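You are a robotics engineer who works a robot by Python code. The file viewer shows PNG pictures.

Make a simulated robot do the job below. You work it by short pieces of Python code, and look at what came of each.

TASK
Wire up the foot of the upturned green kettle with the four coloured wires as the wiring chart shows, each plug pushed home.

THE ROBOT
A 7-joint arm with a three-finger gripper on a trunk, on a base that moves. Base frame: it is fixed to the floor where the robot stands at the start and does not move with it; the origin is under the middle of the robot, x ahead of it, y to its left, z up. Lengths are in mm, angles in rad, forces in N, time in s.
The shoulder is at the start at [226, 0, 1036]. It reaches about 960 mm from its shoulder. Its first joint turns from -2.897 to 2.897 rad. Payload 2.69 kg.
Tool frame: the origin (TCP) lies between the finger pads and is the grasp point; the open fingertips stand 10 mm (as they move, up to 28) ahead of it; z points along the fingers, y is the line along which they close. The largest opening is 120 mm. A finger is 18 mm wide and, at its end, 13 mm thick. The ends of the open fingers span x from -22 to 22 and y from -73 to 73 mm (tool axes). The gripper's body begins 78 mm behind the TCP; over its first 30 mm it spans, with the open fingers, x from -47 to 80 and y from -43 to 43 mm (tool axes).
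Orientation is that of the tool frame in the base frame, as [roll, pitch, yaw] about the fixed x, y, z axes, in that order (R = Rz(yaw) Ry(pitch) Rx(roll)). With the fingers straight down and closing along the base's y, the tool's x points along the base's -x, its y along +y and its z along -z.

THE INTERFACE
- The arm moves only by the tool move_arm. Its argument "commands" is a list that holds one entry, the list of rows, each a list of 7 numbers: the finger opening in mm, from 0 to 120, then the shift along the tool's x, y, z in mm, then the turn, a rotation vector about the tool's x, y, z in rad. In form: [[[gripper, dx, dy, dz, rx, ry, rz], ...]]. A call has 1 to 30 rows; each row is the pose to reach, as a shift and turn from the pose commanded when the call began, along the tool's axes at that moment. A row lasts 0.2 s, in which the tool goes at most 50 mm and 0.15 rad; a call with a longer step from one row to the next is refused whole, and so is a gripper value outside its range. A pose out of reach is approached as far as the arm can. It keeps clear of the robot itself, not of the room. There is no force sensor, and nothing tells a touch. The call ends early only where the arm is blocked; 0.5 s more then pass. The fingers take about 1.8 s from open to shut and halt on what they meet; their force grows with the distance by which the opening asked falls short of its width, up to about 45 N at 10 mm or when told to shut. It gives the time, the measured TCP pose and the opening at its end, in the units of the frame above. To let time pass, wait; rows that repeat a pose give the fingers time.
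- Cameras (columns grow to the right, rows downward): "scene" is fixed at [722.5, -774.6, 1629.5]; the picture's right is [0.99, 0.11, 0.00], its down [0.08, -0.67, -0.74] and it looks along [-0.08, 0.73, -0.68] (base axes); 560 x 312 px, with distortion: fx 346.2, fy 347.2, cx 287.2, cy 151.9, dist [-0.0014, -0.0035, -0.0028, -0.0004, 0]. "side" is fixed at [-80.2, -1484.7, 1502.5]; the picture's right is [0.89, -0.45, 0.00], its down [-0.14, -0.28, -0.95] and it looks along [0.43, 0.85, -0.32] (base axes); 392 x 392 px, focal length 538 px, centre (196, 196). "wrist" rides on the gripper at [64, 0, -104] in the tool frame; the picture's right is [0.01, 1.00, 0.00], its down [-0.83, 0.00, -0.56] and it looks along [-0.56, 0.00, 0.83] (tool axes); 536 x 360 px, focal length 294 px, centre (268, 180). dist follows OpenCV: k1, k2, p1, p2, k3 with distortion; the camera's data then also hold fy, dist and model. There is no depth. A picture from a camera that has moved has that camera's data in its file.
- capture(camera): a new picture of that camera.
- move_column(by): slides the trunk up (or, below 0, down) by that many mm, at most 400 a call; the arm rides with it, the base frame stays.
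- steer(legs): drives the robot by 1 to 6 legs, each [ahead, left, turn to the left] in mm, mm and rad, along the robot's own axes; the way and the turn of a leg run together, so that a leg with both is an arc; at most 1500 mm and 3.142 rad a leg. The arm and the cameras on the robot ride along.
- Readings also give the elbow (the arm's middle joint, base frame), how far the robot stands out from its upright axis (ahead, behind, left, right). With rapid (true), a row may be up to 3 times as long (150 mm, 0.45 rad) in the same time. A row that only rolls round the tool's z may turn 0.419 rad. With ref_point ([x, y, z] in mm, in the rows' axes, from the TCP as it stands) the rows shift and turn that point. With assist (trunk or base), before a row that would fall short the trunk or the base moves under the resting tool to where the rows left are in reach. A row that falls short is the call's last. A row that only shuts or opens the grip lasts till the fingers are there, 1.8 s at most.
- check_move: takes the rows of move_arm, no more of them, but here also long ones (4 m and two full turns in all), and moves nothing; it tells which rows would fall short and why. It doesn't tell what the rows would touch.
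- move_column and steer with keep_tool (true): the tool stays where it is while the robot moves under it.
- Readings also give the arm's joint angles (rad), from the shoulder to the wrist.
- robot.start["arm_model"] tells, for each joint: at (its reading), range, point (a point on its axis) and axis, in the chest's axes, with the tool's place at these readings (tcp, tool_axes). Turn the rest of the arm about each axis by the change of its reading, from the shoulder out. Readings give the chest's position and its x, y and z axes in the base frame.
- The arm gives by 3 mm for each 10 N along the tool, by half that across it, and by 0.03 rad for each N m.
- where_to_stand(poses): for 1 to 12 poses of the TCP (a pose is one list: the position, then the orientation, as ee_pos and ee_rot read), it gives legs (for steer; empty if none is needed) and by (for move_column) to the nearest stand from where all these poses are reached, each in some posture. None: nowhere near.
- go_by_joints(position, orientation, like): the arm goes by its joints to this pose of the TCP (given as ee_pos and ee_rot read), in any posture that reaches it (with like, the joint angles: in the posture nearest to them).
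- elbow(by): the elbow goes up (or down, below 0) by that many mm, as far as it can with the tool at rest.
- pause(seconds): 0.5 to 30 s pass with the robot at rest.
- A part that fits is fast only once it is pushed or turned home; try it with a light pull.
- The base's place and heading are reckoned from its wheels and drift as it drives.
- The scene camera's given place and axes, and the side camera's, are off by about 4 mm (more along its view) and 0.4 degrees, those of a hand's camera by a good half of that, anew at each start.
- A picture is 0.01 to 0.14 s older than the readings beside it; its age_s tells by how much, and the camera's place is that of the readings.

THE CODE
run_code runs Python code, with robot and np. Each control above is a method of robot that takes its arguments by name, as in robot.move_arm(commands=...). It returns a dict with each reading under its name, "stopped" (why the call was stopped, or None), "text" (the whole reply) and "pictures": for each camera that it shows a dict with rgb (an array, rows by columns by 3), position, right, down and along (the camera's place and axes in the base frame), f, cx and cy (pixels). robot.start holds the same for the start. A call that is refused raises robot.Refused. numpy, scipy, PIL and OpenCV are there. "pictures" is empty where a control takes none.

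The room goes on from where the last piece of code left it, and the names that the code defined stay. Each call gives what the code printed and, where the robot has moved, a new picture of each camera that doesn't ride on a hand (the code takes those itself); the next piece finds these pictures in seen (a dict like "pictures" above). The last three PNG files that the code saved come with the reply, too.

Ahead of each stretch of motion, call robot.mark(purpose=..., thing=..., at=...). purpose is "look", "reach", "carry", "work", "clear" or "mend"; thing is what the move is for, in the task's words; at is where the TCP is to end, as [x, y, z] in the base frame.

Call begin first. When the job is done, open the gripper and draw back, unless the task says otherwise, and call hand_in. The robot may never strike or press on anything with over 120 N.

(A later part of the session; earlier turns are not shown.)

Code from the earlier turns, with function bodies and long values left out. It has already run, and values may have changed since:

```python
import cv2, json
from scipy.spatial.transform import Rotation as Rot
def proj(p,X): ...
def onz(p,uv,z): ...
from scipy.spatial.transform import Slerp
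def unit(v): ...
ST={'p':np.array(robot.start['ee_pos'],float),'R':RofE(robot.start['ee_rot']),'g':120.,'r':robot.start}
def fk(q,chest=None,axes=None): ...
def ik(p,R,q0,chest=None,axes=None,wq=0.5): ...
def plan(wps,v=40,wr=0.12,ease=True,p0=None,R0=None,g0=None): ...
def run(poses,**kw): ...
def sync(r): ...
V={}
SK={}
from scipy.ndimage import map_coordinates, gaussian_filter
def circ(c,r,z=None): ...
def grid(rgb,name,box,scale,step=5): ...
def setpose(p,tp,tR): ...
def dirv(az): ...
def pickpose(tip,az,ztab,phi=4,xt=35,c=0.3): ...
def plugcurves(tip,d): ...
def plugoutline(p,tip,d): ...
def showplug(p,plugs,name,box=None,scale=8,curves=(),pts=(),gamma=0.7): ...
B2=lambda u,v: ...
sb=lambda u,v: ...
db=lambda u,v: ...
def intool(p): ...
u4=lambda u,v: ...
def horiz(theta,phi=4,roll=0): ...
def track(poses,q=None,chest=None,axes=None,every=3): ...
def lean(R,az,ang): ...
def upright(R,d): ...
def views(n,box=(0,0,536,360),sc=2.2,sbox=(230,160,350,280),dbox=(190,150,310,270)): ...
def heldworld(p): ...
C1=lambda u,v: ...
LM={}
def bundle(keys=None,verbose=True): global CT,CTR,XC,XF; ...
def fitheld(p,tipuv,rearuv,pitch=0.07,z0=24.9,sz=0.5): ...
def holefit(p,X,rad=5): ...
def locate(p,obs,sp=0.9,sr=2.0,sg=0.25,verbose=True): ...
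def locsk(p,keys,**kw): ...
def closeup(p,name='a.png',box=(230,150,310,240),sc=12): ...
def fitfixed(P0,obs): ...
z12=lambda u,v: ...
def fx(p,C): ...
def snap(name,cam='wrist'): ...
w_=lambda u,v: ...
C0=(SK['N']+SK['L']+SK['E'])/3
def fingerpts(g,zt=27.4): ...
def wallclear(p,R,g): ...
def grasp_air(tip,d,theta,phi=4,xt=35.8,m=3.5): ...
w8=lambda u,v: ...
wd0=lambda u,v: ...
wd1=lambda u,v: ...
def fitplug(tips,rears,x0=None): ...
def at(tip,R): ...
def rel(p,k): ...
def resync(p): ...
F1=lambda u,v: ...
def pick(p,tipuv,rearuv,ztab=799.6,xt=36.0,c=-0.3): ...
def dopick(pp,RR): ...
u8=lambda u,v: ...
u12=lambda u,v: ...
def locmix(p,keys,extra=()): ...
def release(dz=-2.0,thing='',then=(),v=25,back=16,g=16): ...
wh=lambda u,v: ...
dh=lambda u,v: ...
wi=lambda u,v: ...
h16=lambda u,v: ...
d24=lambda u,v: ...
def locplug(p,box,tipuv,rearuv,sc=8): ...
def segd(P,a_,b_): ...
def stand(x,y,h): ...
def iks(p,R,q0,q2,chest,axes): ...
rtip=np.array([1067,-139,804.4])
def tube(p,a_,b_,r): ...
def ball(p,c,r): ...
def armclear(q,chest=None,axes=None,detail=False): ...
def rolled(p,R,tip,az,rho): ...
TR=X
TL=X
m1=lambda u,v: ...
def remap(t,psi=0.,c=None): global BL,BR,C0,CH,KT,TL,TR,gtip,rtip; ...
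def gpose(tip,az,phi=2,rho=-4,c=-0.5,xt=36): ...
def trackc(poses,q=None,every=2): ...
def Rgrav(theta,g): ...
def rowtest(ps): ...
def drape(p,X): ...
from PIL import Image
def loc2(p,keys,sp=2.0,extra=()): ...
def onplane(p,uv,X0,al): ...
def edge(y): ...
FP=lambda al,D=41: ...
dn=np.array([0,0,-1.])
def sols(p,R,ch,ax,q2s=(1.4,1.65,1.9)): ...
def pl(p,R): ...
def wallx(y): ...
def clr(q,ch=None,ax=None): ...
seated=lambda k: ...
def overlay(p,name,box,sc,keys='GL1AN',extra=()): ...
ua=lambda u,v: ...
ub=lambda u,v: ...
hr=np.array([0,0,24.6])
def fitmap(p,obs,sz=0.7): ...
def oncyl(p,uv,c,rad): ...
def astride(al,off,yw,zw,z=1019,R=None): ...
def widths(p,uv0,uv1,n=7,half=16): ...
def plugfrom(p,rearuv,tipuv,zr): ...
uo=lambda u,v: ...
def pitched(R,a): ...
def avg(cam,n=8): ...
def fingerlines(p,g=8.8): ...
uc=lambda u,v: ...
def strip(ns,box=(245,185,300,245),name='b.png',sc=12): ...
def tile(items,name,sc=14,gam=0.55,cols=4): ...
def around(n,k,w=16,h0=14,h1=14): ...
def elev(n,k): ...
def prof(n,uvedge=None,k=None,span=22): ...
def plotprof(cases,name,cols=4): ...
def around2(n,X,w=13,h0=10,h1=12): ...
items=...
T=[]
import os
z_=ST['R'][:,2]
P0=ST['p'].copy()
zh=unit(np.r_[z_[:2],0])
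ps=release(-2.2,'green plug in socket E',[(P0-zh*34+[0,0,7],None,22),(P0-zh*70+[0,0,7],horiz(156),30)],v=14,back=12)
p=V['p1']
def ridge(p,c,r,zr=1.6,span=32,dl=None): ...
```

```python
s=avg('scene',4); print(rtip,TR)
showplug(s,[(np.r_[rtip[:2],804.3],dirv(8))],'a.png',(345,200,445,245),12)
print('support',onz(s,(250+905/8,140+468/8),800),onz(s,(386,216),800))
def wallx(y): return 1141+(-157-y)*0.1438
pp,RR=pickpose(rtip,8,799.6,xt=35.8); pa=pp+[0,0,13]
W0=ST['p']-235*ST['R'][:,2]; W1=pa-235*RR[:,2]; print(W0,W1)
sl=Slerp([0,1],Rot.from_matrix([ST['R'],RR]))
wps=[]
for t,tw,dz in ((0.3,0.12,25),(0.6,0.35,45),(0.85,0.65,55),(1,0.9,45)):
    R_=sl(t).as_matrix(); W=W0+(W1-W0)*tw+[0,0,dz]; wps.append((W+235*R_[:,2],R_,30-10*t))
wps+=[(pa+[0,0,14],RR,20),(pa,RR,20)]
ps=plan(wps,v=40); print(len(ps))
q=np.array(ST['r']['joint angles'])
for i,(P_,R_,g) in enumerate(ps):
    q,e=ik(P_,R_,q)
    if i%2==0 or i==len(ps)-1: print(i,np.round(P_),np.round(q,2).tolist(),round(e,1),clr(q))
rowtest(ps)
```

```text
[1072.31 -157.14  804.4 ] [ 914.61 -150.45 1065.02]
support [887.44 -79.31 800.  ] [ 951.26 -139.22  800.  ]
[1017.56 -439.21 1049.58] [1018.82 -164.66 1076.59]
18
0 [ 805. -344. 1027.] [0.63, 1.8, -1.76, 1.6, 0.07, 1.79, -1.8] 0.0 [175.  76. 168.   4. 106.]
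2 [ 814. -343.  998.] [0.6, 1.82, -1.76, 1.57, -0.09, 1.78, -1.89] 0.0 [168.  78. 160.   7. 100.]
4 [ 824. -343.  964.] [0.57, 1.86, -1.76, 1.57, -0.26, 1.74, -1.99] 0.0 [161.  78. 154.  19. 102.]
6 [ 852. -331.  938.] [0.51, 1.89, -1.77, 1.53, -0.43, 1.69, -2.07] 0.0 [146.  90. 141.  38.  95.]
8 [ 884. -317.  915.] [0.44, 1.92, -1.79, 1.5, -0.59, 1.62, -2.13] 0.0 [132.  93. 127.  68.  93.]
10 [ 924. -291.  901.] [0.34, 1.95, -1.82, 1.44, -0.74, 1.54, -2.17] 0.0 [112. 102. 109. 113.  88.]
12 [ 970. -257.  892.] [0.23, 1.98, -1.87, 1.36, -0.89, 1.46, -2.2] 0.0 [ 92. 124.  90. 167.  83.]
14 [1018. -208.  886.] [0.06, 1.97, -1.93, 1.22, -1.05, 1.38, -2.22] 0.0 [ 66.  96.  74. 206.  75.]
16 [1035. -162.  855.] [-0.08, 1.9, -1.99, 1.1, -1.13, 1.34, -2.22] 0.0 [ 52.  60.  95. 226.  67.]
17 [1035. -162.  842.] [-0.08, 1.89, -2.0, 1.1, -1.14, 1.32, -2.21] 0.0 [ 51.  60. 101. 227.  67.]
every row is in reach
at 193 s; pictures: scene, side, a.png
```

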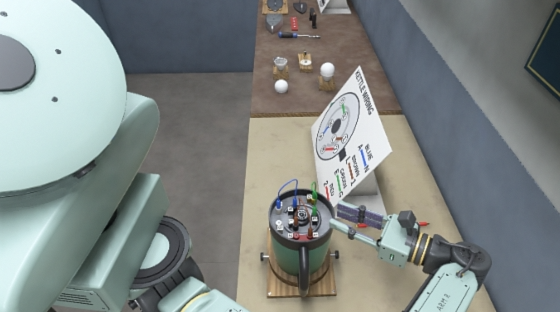

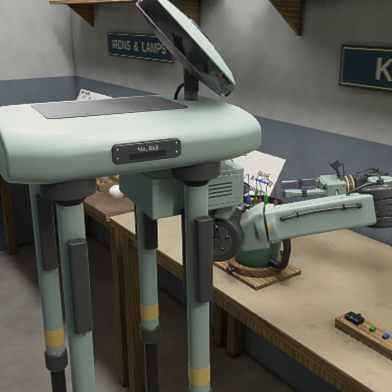

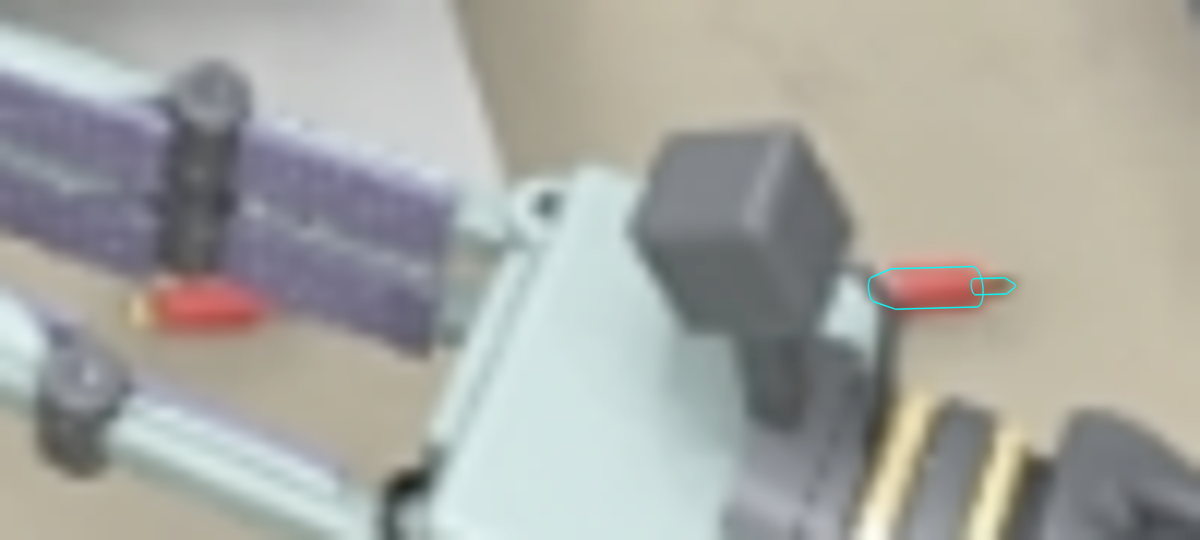

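```python
wps=[]
for t,tw,dz,dx in ((0.1,0.04,18,22),(0.33,0.14,30,24),(0.6,0.35,45,12),(0.85,0.65,55,0),(1,0.9,45,0)):
    R_=sl(t).as_matrix(); W=W0+(W1-W0)*tw+[dx,0,dz]; wps.append((W+235*R_[:,2],R_,30-10*t))
wps+=[(pa+[0,0,14],RR,20),(pa,RR,20)]
ps=plan(wps,v=40); q=np.array(ST['r']['joint angles']); cm=[]
for P_,R_,g in ps:
    q,e=ik(P_,R_,q); cm.append(clr(q))
print(np.array(cm)[:5],np.array(cm)[5:].min(0))
robot.mark(purpose='reach',thing='far plug of the red wire',at=[float(x) for x in pa])
if rowtest(ps): r=run(ps)
print(clr(np.array(r['joint angles'])))
p=snap('q1'); grid(p['rgb'],'a.png',(0,0,536,360),2.2); showplug(p,[(np.r_[rtip[:2],804.35],dirv(8))],'b.png',(220,110,320,240),8)
```

```text
[[175.  80. 167.   8. 103.]
 [173.  90. 163.  16.  90.]
 [170.  96. 159.  23.  82.]
 [167.  99. 155.  29.  78.]
 [164. 101. 152.  41.  78.]] [51. 60. 74. 44. 67.]
every row is in reach
t 196.8 pos [1031.9 -158.6  842.7] err [-3.15  3.78  0.53] roterr(mrad) [2.3  2.16 6.14] g 20.7 stopped None
  q [-0.066, 1.845, -1.913, 1.1, -1.22, 1.361, -2.194] elbow [820.3, -463.2, 1121.5] chest [372.9, -516.5, 1034.7]
[ 47.  60.  99. 226.  70.]
at 197 s; pictures: scene, side, a.png, b.png
```

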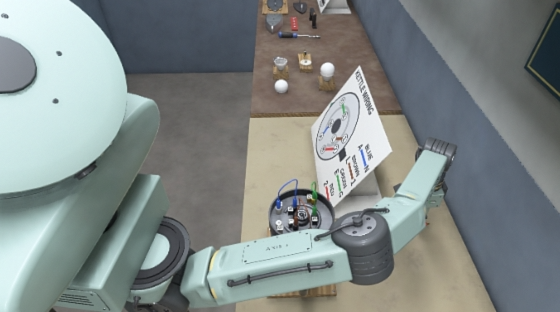

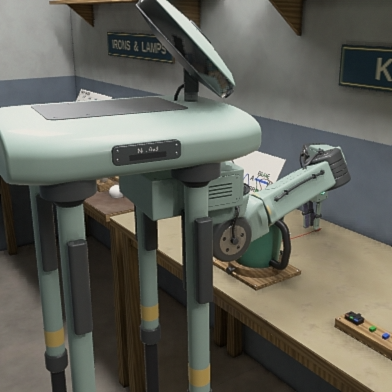

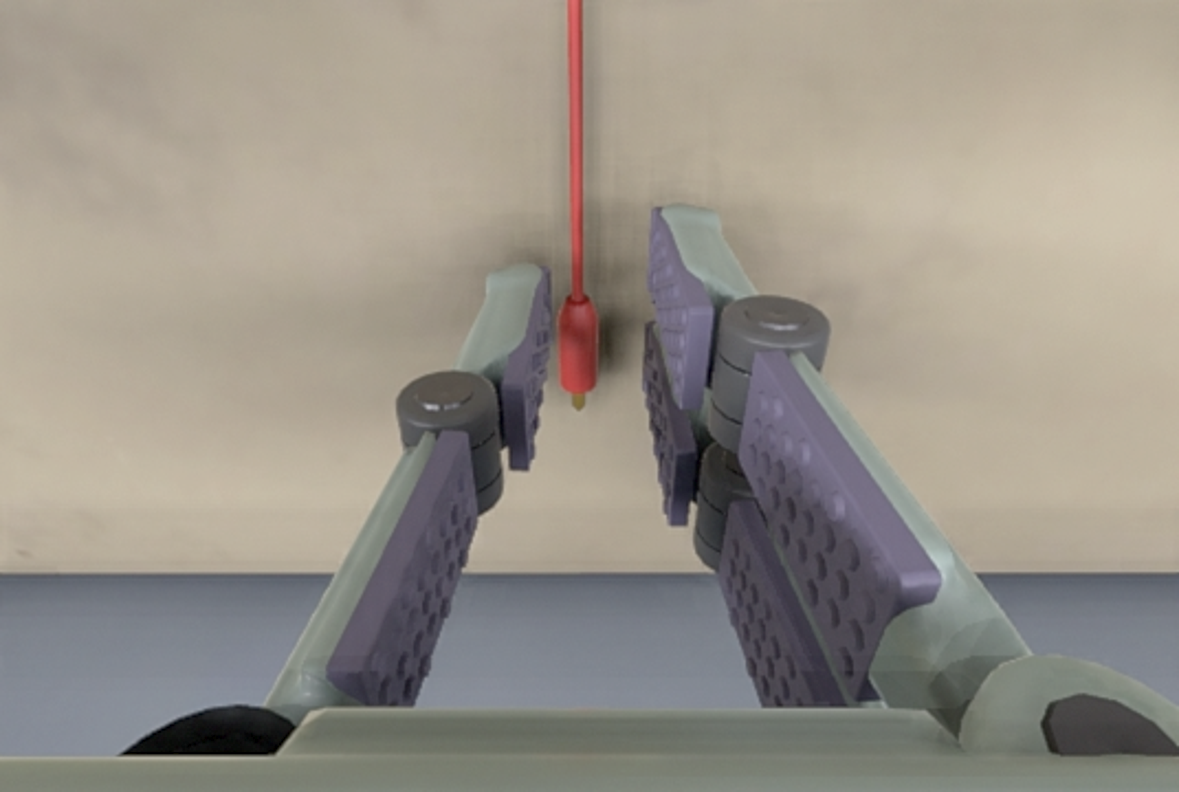

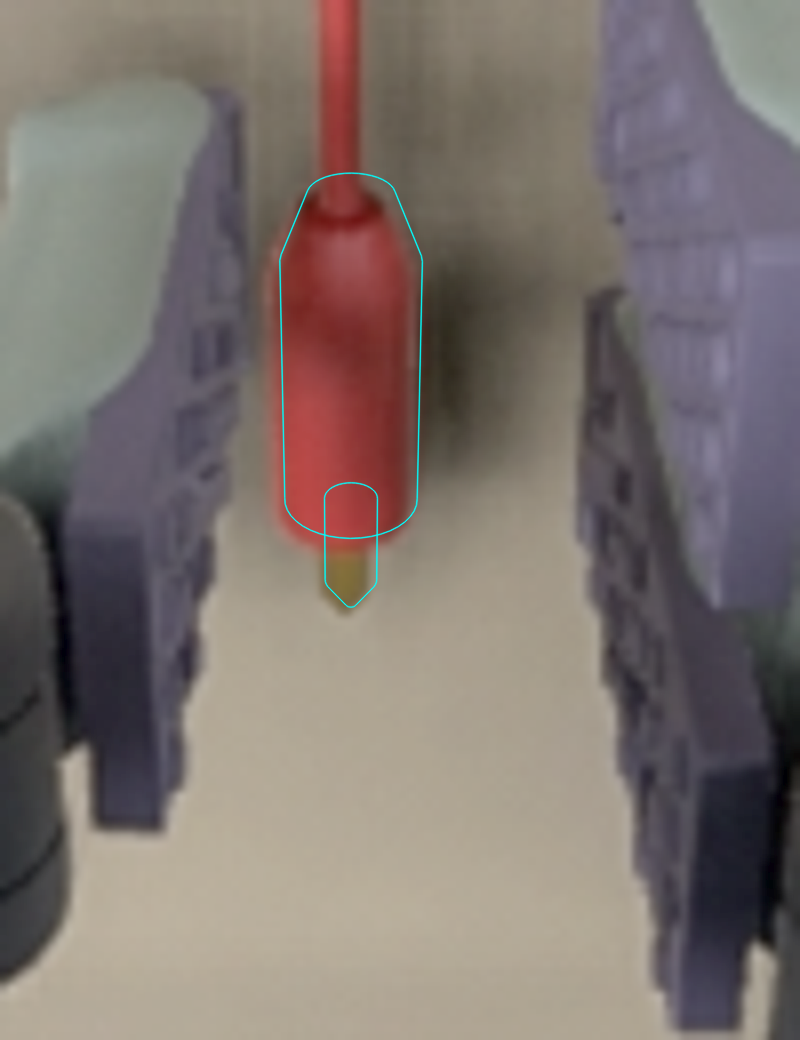

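```python
p=V['q1']
pp,RR=pick(p,u8(344,617),u8(342,208),xt=35.8)
robot.mark(purpose='reach',thing='far plug of the red wire',at=[float(x) for x in pp])
dopick(pp,RR)
p=snap('q2'); grid(p['rgb'],'a.png',(220,110,320,240),8); print(p['tp']-ST['p'])
```

```text
tip [1073.64 -157.48  804.35] len 34.569770913607684 az 8.140720908593828
move [  4.14  -4.22 -14.37] [-2.79 -2.05 -3.68]
t 198.4 pos [1037.4 -163.7  828.2] err [ 0.93 -0.91  0.03] roterr(mrad) [ 6.4   1.71 -8.03] g 9.0 stopped None
  q [-0.056, 1.826, -1.923, 1.101, -1.232, 1.342, -2.192] elbow [826.1, -466.9, 1117.5] chest [372.8, -516.5, 1034.7]
[ 0.88 -1.32  0.37]
at 198 s; pictures: scene, side, a.png
```

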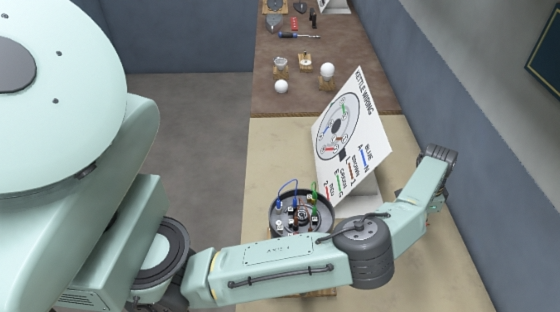

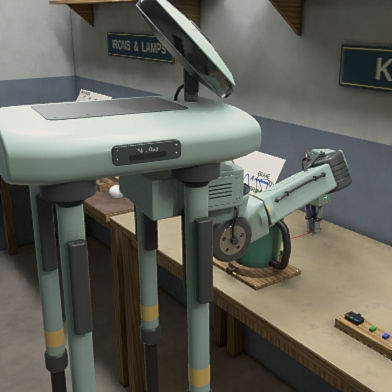

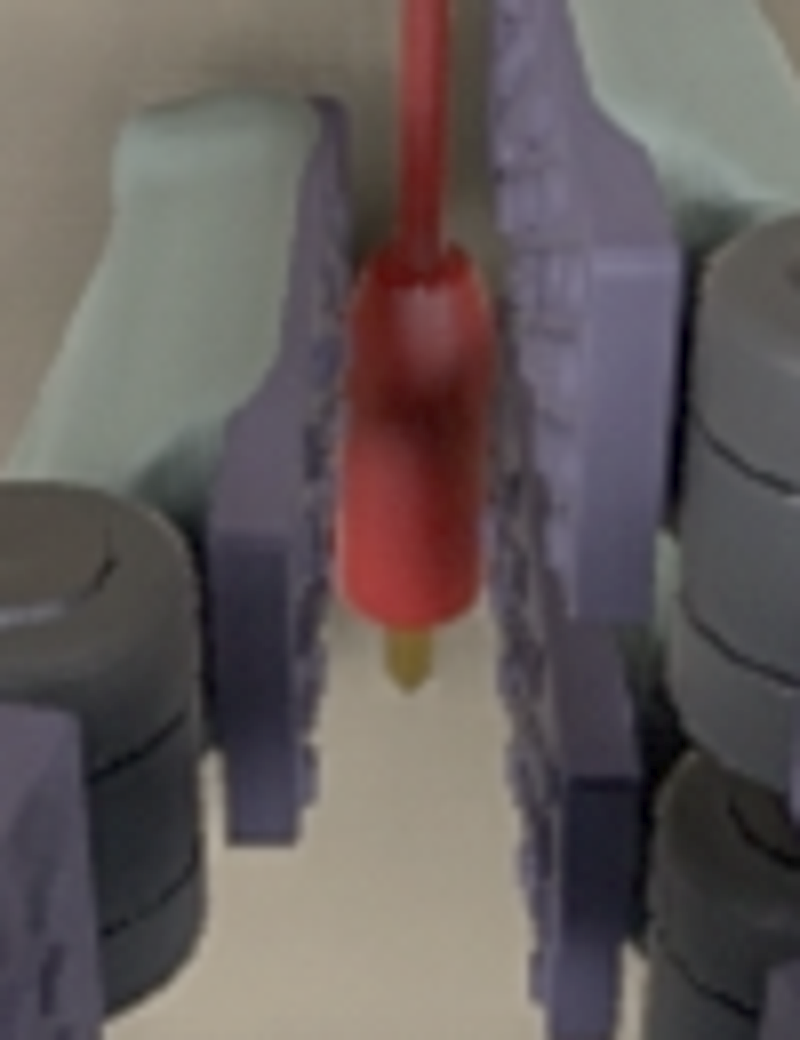

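```python
p=V['q2']
t_=onz(p,u8(409,695),804.35); r_=onz(p,u8(423,263),804.35); print(p['tR'].T@(t_-p['tp']),p['tR'].T@unit(t_-r_),np.linalg.norm(t_-r_))
HELD=fitheld(p,u8(409,695),u8(423,263),pitch=0.06,z0=24.6)
R0=ST['R'].copy(); tp0=ST['p']+R0@HELD[0]; ax8=dirv(8)
def rollR(a): return Rot.from_rotvec(ax8*np.radians(a)).as_matrix()@R0
print(rollR(80)[:,2],rollR(80)[:,1])
def pitchR(R,a): return Rot.from_rotvec(dirv(98)*np.radians(a)).as_matrix()@R
print(pitchR(rollR(86),90)@HELD[1],pitchR(rollR(86),90)[:,2])
RB=upright(horiz(105),HELD[1])
wps=[at(tp0+[-2,-2,16],rollR(4)),at(tp0+[-6,-14,34],rollR(40)),at(tp0+[-14,-30,58],rollR(76)),at(tp0+[-36,-52,105],pitchR(rollR(84),28)),at(tp0+[-75,-110,175],pitchR(rollR(86),66)),at([960,-380,1060],RB),at([940,-470,1095],RB)]
ps=plan(wps,v=35); print(len(ps))
q=np.array(ST['r']['joint angles'])
for i,(P_,R_,g) in enumerate(ps):
    q,e=ik(P_,R_,q); W=fk(q)[2]
    low=min((P_+R_@np.array(v))[2] for v in [(x,y,z) for x in(-47,45) for y in(-43,43) for z in(-78,-150)]+[(22,-18,27),(22,18,27),(-22,18,27),(80,-20,-104)])
    if i%2==0 or i==len(ps)-1: print(i,np.round(P_),np.round(q,2).tolist(),round(e,1),clr(q),'low',round(low-799.6),'wrist',np.round(W[5]))
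rowtest(ps[:30])
```

```text
[-34.86  -0.31  26.68] [-1.   -0.02  0.07] 34.24658017376206
held [-34.86  -0.31  26.5   -0.02   0.06] [-0.01  0.45  0.01 -0.35  0.44  0.21]
[-0.07  0.98 -0.17] [-0.03  0.17  0.98]
[-0.01 -0.01 -1.  ] [-0.21  0.98 -0.07]
30
0 [1035. -165.  838.] [-0.02, 1.84, -1.9, 1.13, -1.22, 1.33, -2.2] 0.0 [ 54.  70. 102. 226.  67.] low 9 wrist [1021. -177. 1072.]
2 [1034. -174.  848.] [0.14, 1.82, -1.8, 1.26, -1.17, 1.19, -2.23] 0.0 [ 81. 105.  98. 218.  69.] low 16 wrist [1026. -233. 1075.]
4 [1033. -183.  852.] [0.3, 1.73, -1.7, 1.37, -1.12, 1.06, -2.3] 0.0 [108. 126. 116. 216.  71.] low 19 wrist [1032. -293. 1060.]
6 [1032. -193.  857.] [0.42, 1.61, -1.61, 1.43, -1.06, 0.96, -2.41] 0.0 [132. 133. 138. 213.  74.] low 24 wrist [1038. -348. 1034.]
8 [1030. -202.  861.] [0.52, 1.45, -1.53, 1.47, -0.99, 0.91, -2.55] 0.0 [154. 138. 153. 211.  78.] low 31 wrist [1040. -394.  997.]
10 [1027. -211.  866.] [0.58, 1.27, -1.44, 1.47, -0.9, 0.9, -2.71] 0.0 [173. 142. 166. 210.  81.] low 39 wrist [1041. -429.  953.]
12 [1023. -220.  880.] [0.61, 1.17, -1.39, 1.47, -0.8, 0.93, -2.73] 0.0 [182. 145. 158. 207.  86.] low 52 wrist [1042. -449.  932.]
14 [1015. -230.  908.] [0.64, 1.2, -1.39, 1.49, -0.7, 0.95, -2.53] 0.0 [183. 150. 143. 190.  88.] low 67 wrist [1041. -461.  947.]
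16 [1007. -243.  936.] [0.68, 1.24, -1.39, 1.52, -0.61, 0.95, -2.33] 0.0 [183. 158. 133. 180.  93.] low 86 wrist [1038. -474.  965.]
18 [1000. -262.  966.] [0.72, 1.31, -1.41, 1.55, -0.51, 0.97, -2.1] 0.0 [189. 168. 130. 174.  99.] low 112 wrist [1035. -494.  993.]
20 [ 992. -282.  996.] [0.77, 1.38, -1.42, 1.57, -0.41, 0.99, -1.88] 0.0 [199. 178. 132. 171. 106.] low 142 wrist [1031. -513. 1020.]
22 [ 983. -316. 1031.] [0.83, 1.46, -1.41, 1.58, -0.31, 1.06, -1.68] 0.0 [224. 185. 152. 172. 113.] low 180 wrist [1029. -546. 1052.]
24 [ 973. -370. 1072.] [0.91, 1.53, -1.39, 1.55, -0.19, 1.2, -1.49] 0.0 [272. 189. 200. 176. 122.] low 226 wrist [1028. -599. 1089.]
26 [ 961. -428. 1106.] [0.99, 1.59, -1.37, 1.51, -0.11, 1.33, -1.36] 0.0 [328. 190. 254. 186. 136.] low 264 wrist [1021. -655. 1121.]
28 [ 948. -482. 1127.] [1.07, 1.61, -1.33, 1.48, -0.08, 1.44, -1.34] 0.0 [383. 190. 308. 206. 156.] low 285 wrist [1009. -709. 1142.]
29 [ 946. -493. 1131.] [1.09, 1.61, -1.33, 1.47, -0.08, 1.47, -1.33] 0.0 [394. 190. 319. 212. 160.] low 289 wrist [1007. -720. 1147.]
every row is in reach
at 198 s; pictures: scene, side
```

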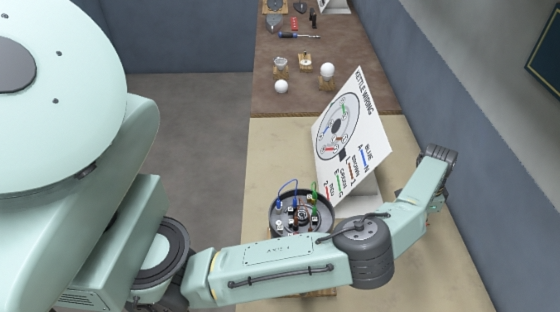

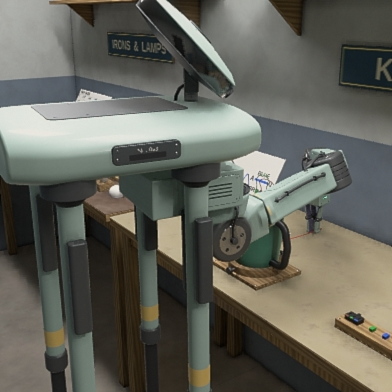

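```python
wps=[at(tp0+[-2,-2,16],rollR(4)),at(tp0+[-6,-12,42],rollR(36)),at(tp0+[-12,-24,80],rollR(60)),at(tp0+[-20,-38,130],rollR(78)),at(tp0+[-40,-70,185],pitchR(rollR(86),30)),at(tp0+[-75,-130,230],pitchR(rollR(86),66)),at([965,-390,1075],RB),at([940,-470,1095],RB)]
ps=plan(wps,v=36,wr=0.125); print(len(ps))
q=np.array(ST['r']['joint angles']); lo=[]
for i,(P_,R_,g) in enumerate(ps):
    q,e=ik(P_,R_,q); W=fk(q)[2]; lo.append(np.r_[clr(q),W[3][2],W[5][2],3-abs(q[6])])
print(np.array(lo).min(0),q)
robot.mark(purpose='carry',thing='red plug to socket B',at=[float(x) for x in wps[-1][0]])
if rowtest(ps[:30]): r=run(ps)
p=views('q3',sbox=(300,170,500,312),dbox=(230,120,392,300))
```

```text
28
[ 55.    70.    96.   176.    67.   924.44 989.06   0.3 ] [ 1.09  1.61 -1.32  1.47 -0.08  1.47 -1.33]
every row is in reach
t 204.4 pos [ 945.7 -497.7 1130.5] err [-0.33 -4.25 -0.99] roterr(mrad) [ 1.8  -2.73 -3.55] g 9.0 stopped None
  q [1.094, 1.599, -1.319, 1.471, -0.087, 1.468, -1.328] elbow [672.0, -820.7, 1056.4] chest [374.7, -517.8, 1036.7]
at 205 s; pictures: scene, side, a.png, b.png, c.png
```

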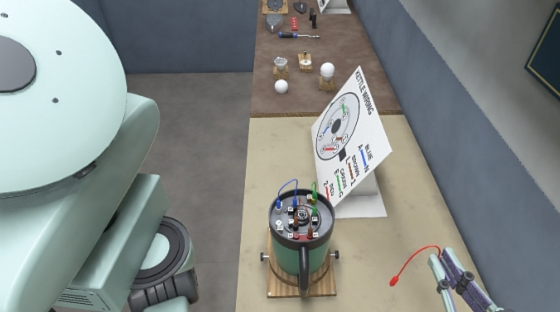

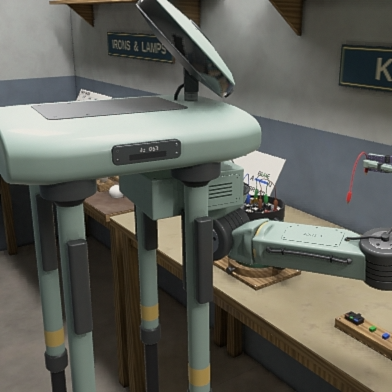

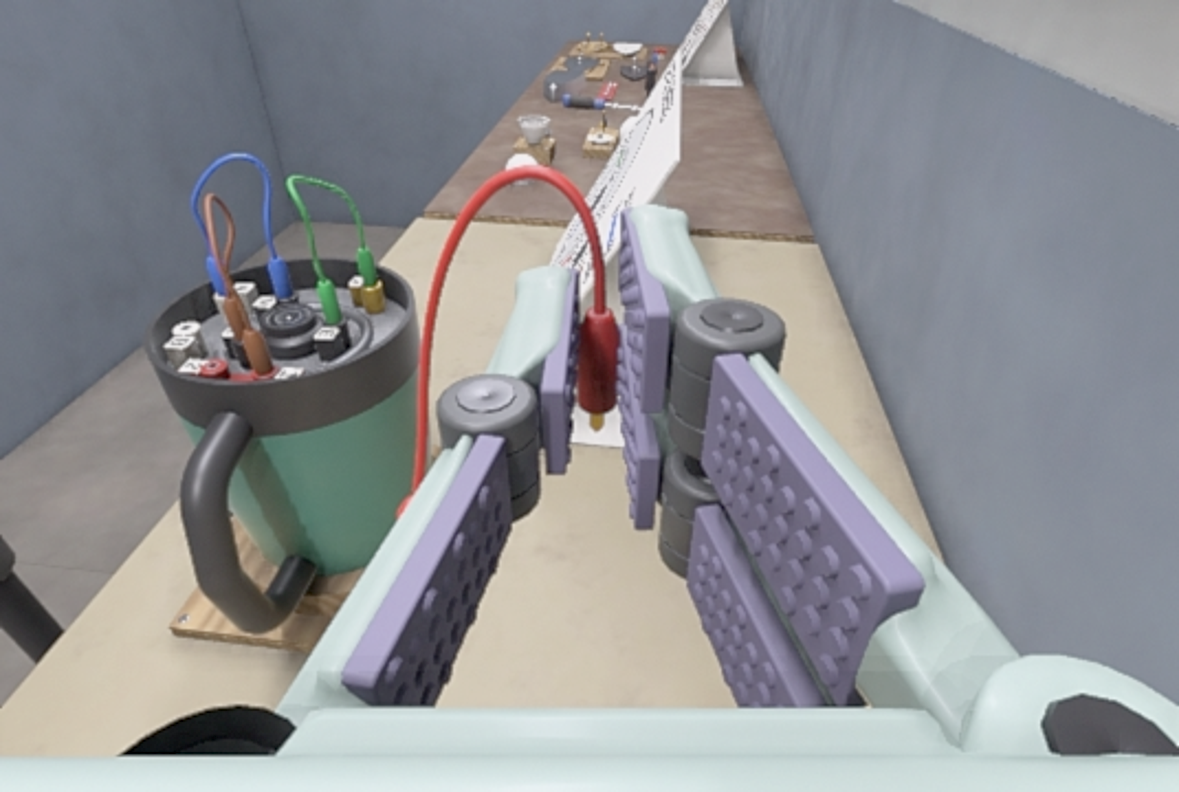

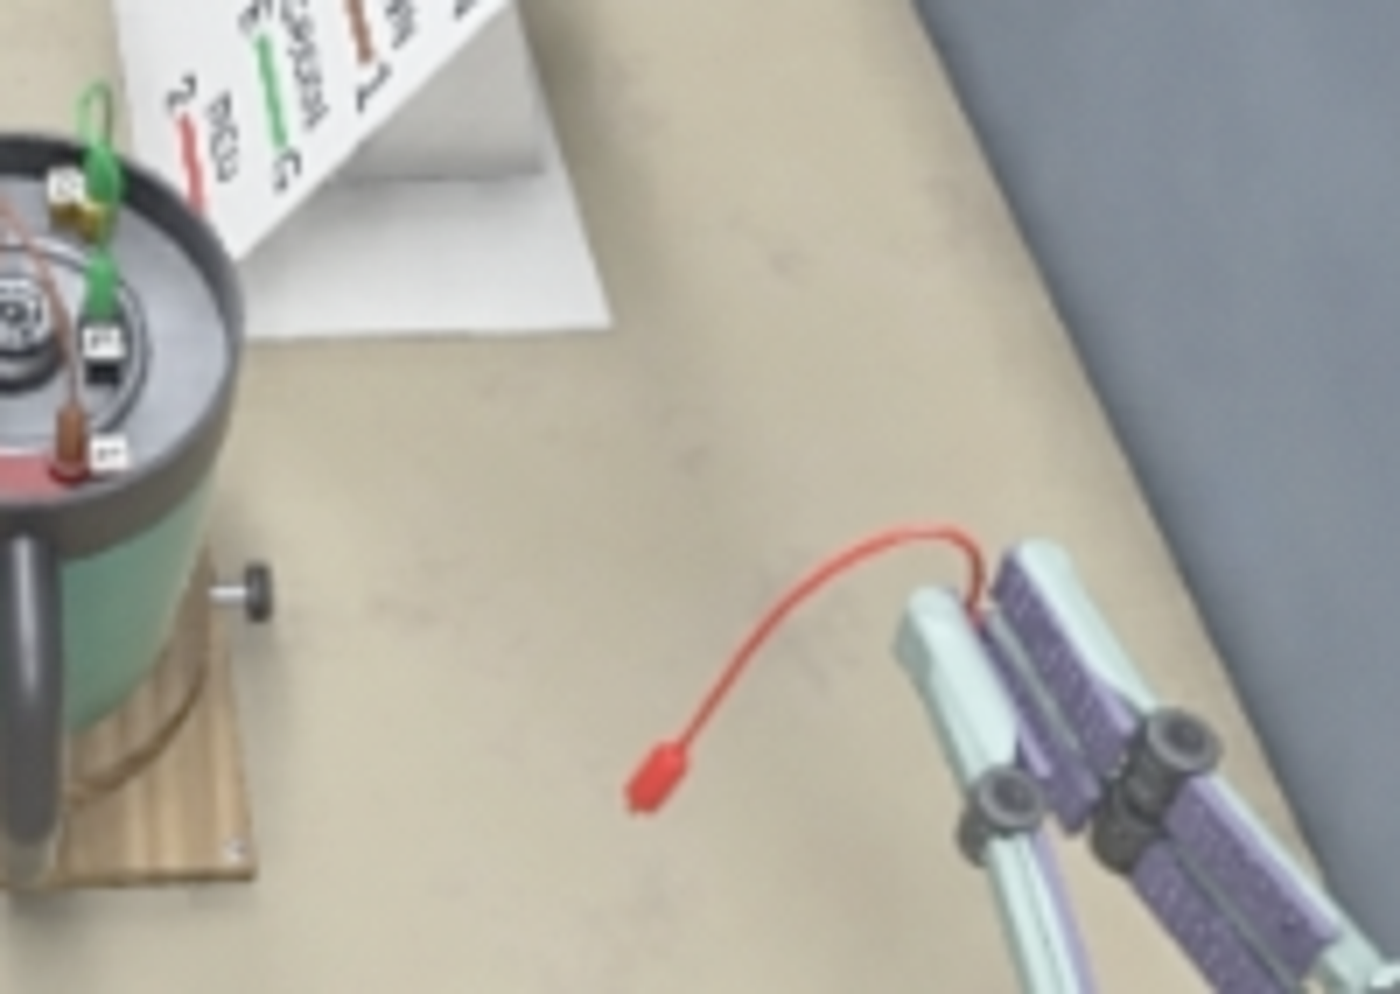

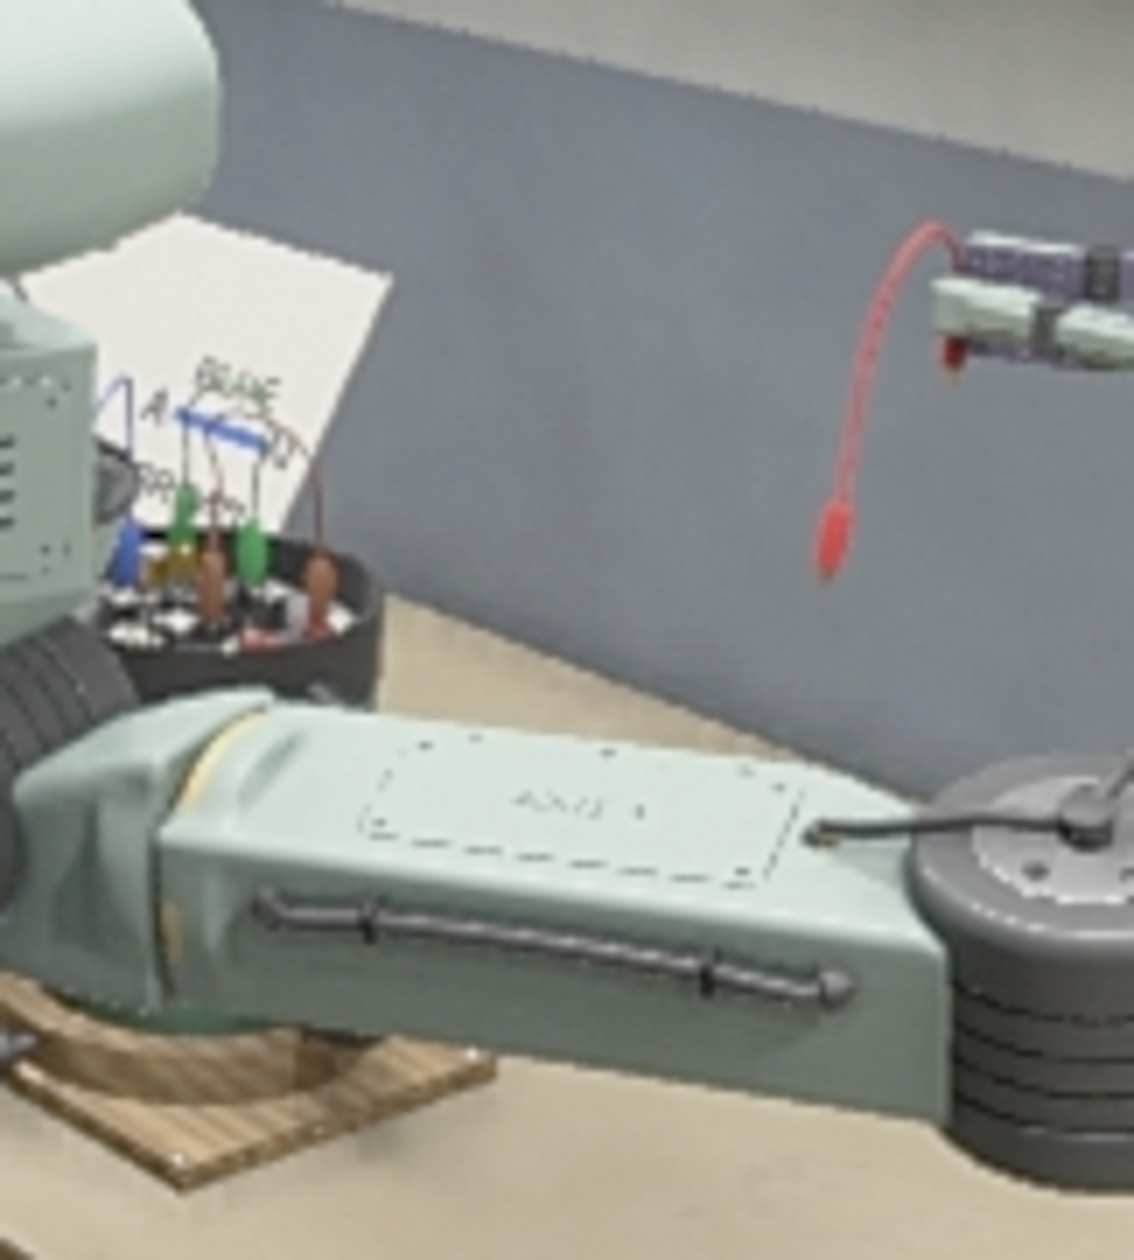

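```python
p=V['q3']; s=V['q3s']; d_=V['q3d']
ft,fd=fitplug([(s,(300+632/7,170+815/7)),(d_,(230+825/7,120+585/7))],[(s,(300+680/7,170+748/7)),(d_,(230+841/7,120+500/7))])
drape(p,ft-34.3*fd); print(fd)
HELD=fitheld(p,(597/2.2,431/2.2),(600/2.2,314/2.2),pitch=0.06,z0=24.7)
showplug(p,[heldworld(p)],'a.png',(220,110,320,240),8)
fpos=SK['B']+47*dirv(190)+[0,0,908-999.5]; print(fpos-C0)
qs=np.array(ST['r']['joint angles'])
for bx_,by_ in ((-20,-420),(-60,-380),(-100,-400),(-100,-330),(0,-340),(-50,-300)):
    ch,ax=stand(bx_,by_,0); print('stand',bx_,by_); q=qs
    for nm,(pp_,RR_) in (('B100',at(SK['B'],upright(horiz(100),HELD[1]))[:2]),('f55',grasp_air(fpos,dn,55)),('2_55',at(SK['2'],upright(horiz(55),HELD[1]))[:2])):
        q,e=iks(pp_,RR_,q,1.62,ch,ax); print('   ',nm,np.round(q,2).tolist(),round(e,1),np.round(fk(q,ch,ax)[2][3]),np.round(armclear(q,ch,ax)))
print([(t_,round(wallclear(*grasp_air(fpos,dn,t_),16)[0],1)) for t_ in (20,40,55,70,85,100)])
```

```text
fit [ 882.22 -476.21 1026.81   -0.14   -0.04   -0.99] [ 0.19  0.18 -0.43  0.06  0.16  0.24 -0.4  -0.34]
free rear [ 887.18 -474.98 1060.73] offset 53 dir -179 dz -68 tool [-66.54 -52.33  40.82]
[-0.14 -0.04 -0.99]
held [-34.75  -0.18  26.98  -0.01   0.07] [-0.01  1.2   0.01 -0.93  1.16  0.56]
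[-94.53 -35.99 -91.5 ]
stand -20 -420
    B100 [1.19, 1.62, -1.57, 1.7, -0.02, 1.23, -1.56] 0.0 [ 374. -740. 1054.] [303.  33.]
    f55 [1.7, 1.62, -1.85, 2.47, 0.47, 0.23, -2.26] 0.0 [ 193. -781. 1044.] [333.  85.]
    2_55 [1.55, 1.62, -1.55, 2.22, -0.17, 0.29, -1.37] 0.0 [ 250. -778. 1055.] [334.  54.]
stand -60 -380
    B100 [1.12, 1.62, -1.58, 1.47, -0.02, 1.39, -1.57] 0.0 [ 355. -688. 1053.] [303.  33.]
    f55 [1.67, 1.62, -1.82, 2.3, 0.29, 0.35, -2.04] 0.0 [ 165. -742. 1045.] [333.  85.]
    2_55 [1.5, 1.62, -1.56, 2.04, -0.11, 0.42, -1.44] 0.0 [ 226. -736. 1054.] [334.  54.]
stand -100 -400
    B100 [0.99, 1.62, -1.59, 1.32, -0.02, 1.41, -1.57] 0.0 [ 354. -681. 1053.] [303.  33.]
    f55 [1.53, 1.62, -1.81, 2.22, 0.41, 0.3, -2.13] 0.0 [ 176. -758. 1045.] [333.  85.]
    2_55 [1.37, 1.62, -1.56, 1.95, -0.12, 0.39, -1.43] 0.0 [ 231. -746. 1054.] [334.  54.]
stand -100 -330
    B100 [1.02, 1.62, -1.6, 1.18, -0.02, 1.58, -1.59] 0.0 [ 344. -618. 1053.] [303.  33.]
    f55 [1.63, 1.62, -1.81, 2.11, 0.2, 0.49, -1.92] 0.0 [ 140. -691. 1046.] [333.  85.]
    2_55 [1.45, 1.62, -1.57, 1.83, -0.07, 0.58, -1.48] 0.0 [ 206. -682. 1054.] [334.  54.]
stand 0 -340
    B100 [1.31, 1.62, -1.57, 1.64, -0.02, 1.41, -1.58] 0.0 [ 353. -678. 1054.] [303.  33.]
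    f55 [1.91, 1.62, -1.83, 2.38, 0.1, 0.49, -1.9] 0.0 [ 140. -691. 1045.] [333.  85.]
    2_55 [1.71, 1.62, -1.55, 2.15, -0.07, 0.52, -1.48] 0.0 [ 212. -701. 1054.] [334.  54.]
stand -50 -300
    B100 [1.18, 1.62, -1.59, 1.35, -0.02, 1.58, -1.59] 0.0 [ 344. -620. 1053.] [303.  33.]
    f55 [1.8, 1.62, -1.81, 2.18, 0.12, 0.59, -1.87] 0.0 [ 128. -658. 1045.] [333.  85.]
    2_55 [1.6, 1.62, -1.56, 1.92, -0.06, 0.64, -1.5] 0.0 [ 200. -660. 1054.] [334.  54.]
[(20, np.float64(21.0)), (40, np.float64(15.8)), (55, np.float64(10.9)), (70, np.float64(7.2)), (85, np.float64(4.9)), (100, np.float64(4.5))]
at 205 s; pictures: a.png
```

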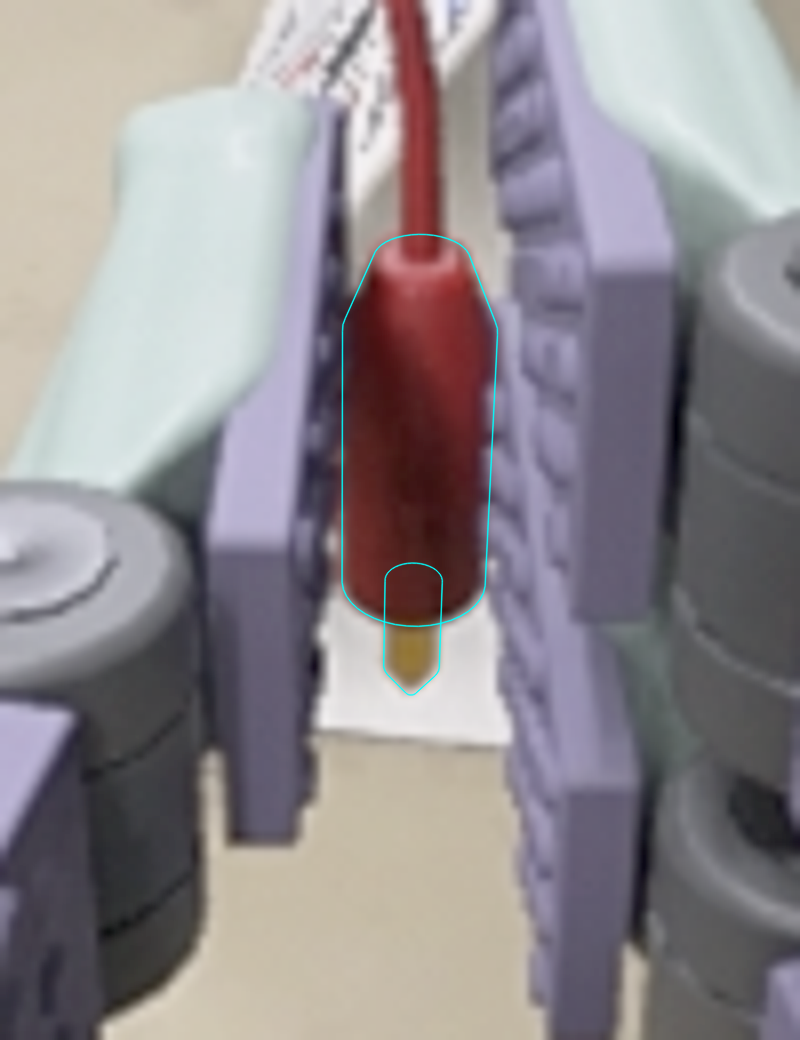

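```python
q=np.array(ST['r']['joint angles']); ch0=np.array(ST['r']['chest position']); ax0=np.array(ST['r']['chest axes']); DR=np.array([-280,75,0.])
print(np.min([clr(q,ch0+t*DR,ax0) for t in np.linspace(0,1,11)],0))
robot.mark(purpose='carry',thing='red plug to socket B',at=[666.,-423.,1130.])
r=robot.steer(legs=[[-280,75,0.0]]); print(r['text']); sync(r)
p=views('q4',sbox=(220,150,370,312),dbox=(190,130,340,280))
```

```text
[365. 104. 297.  33. 161.]
t: 207.3
ee_pos: [673.4, -421.0, 1132.0]
ee_rot: [2.851, -1.506, 2.125]
gripper_width: 9.0
joint angles: [1.093, 1.599, -1.321, 1.47, -0.087, 1.468, -1.328]
elbow: [396.8, -748.6, 1053.8]
trunk travel left (down, up): [-614.0, -1.0]
robot x, y, heading: [-23.4, -441.9, 0.001]
stands out: [811.0, 306.0, 306.0, 369.0]
chest position: [100.1, -444.5, 1037.3]
chest axes: [[1.0, 0.0026, 0.0002], [-0.0026, 1.0, 0.0001], [-0.0002, -0.0001, 1.0]]
at 208 s; pictures: scene, side, a.png, b.png, c.png
```

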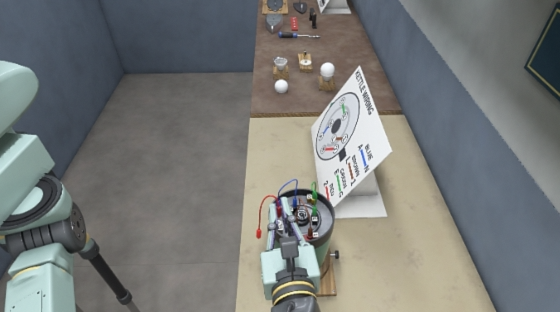

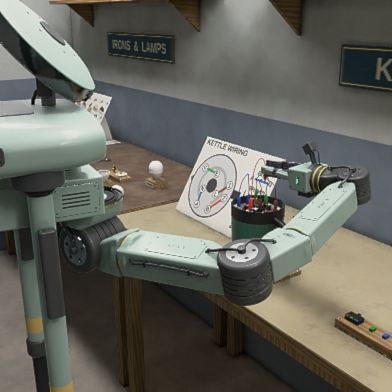

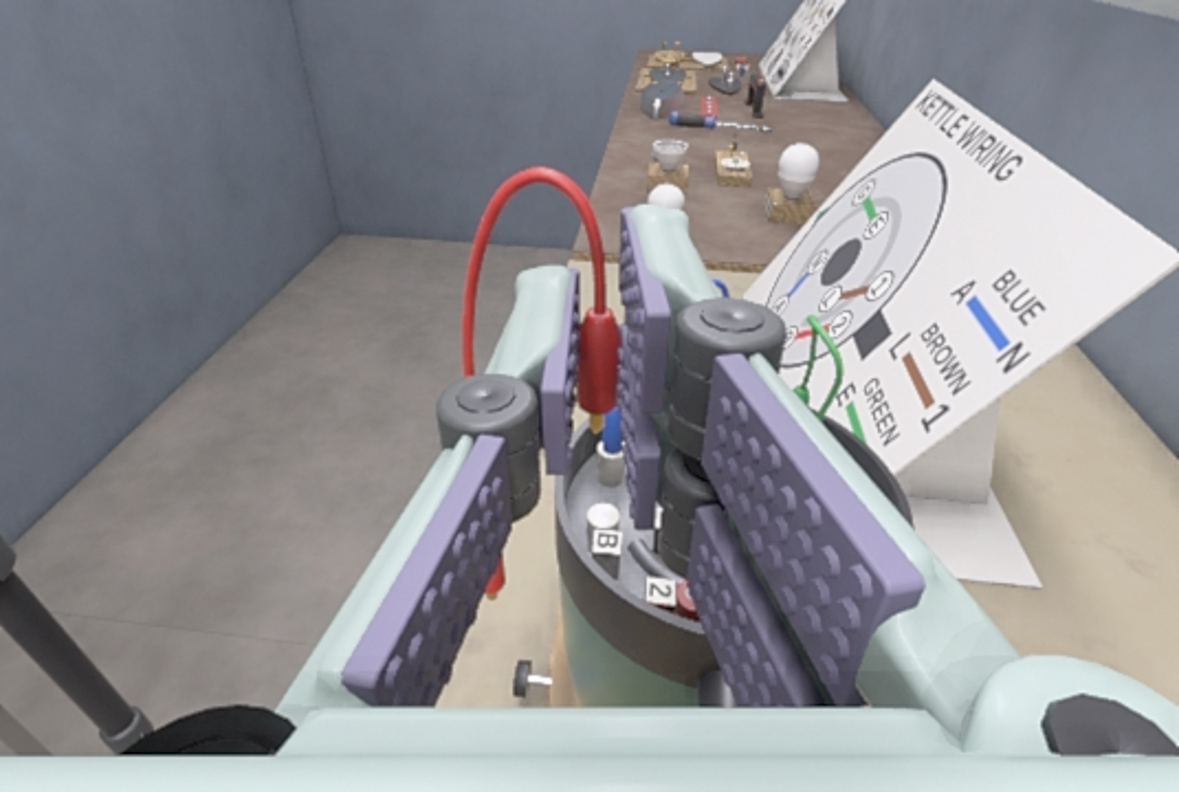

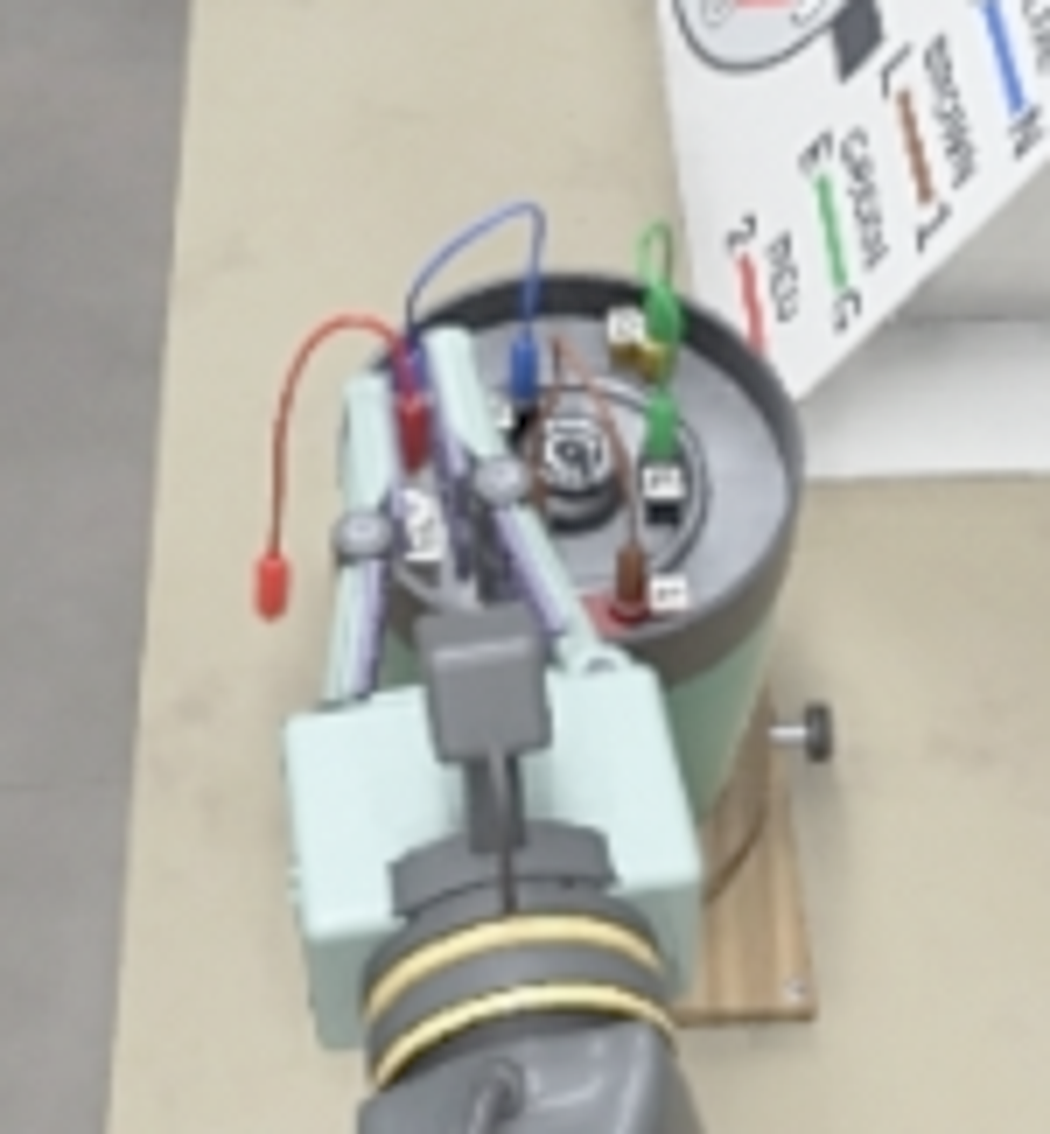

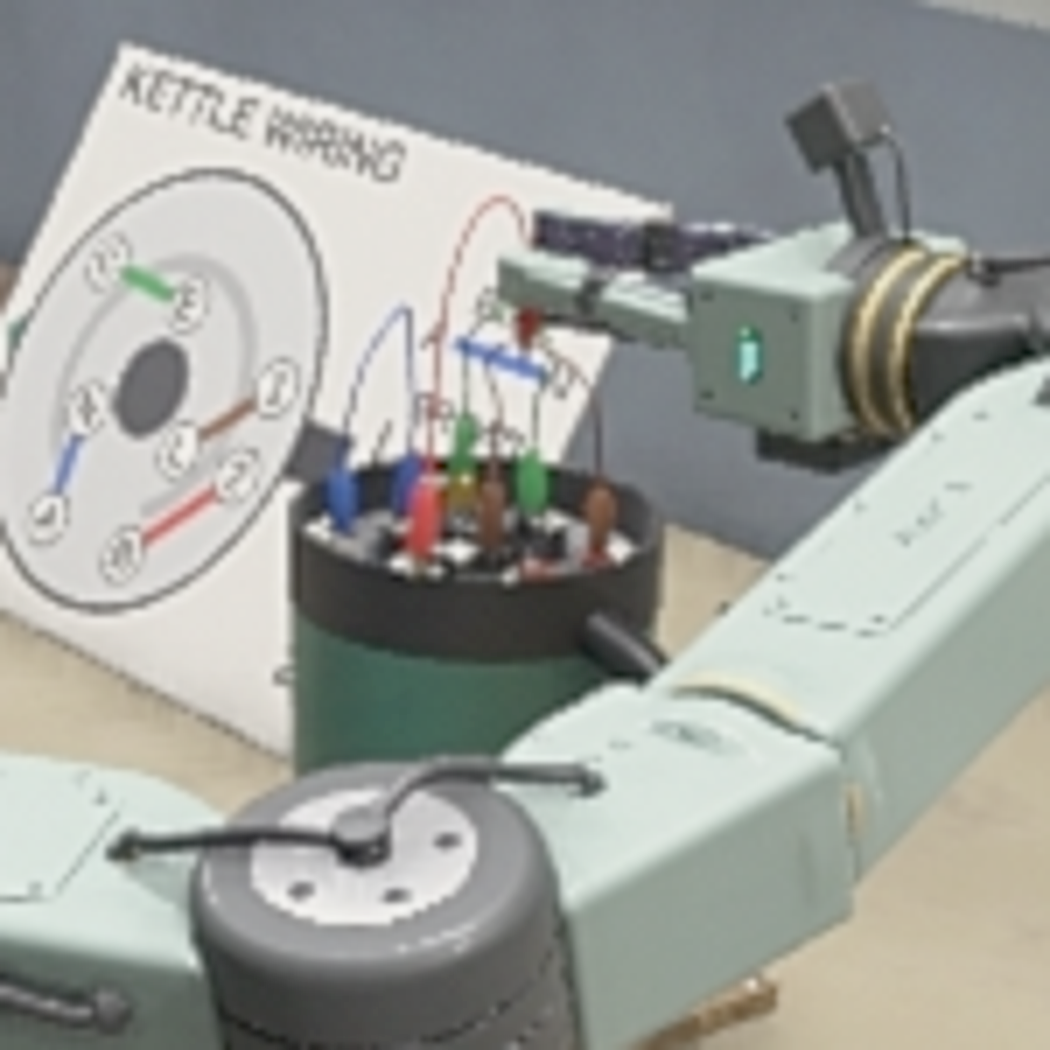

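```python
p=V['q4']; setpose(p,*p['prior'])
overlay(p,'a.png',(245,185,335,290),10,keys='A')
for nm,X in (('TR',TR),('TL',TL),('B',SK['B']),('2',SK['2']),('A',SK['A'])): print(nm,proj(p,X)*2.2)
print(onz(p,(1177/2.2,257/2.2),1065)-TR)
```

```text
TR [1202.45  261.76]
TL [941.4  80.7]
B [609.6  518.51]
2 [701.36 599.66]
A [618.96 451.06]
[-10.11   2.49  -0.02]
at 208 s; pictures: a.png
```

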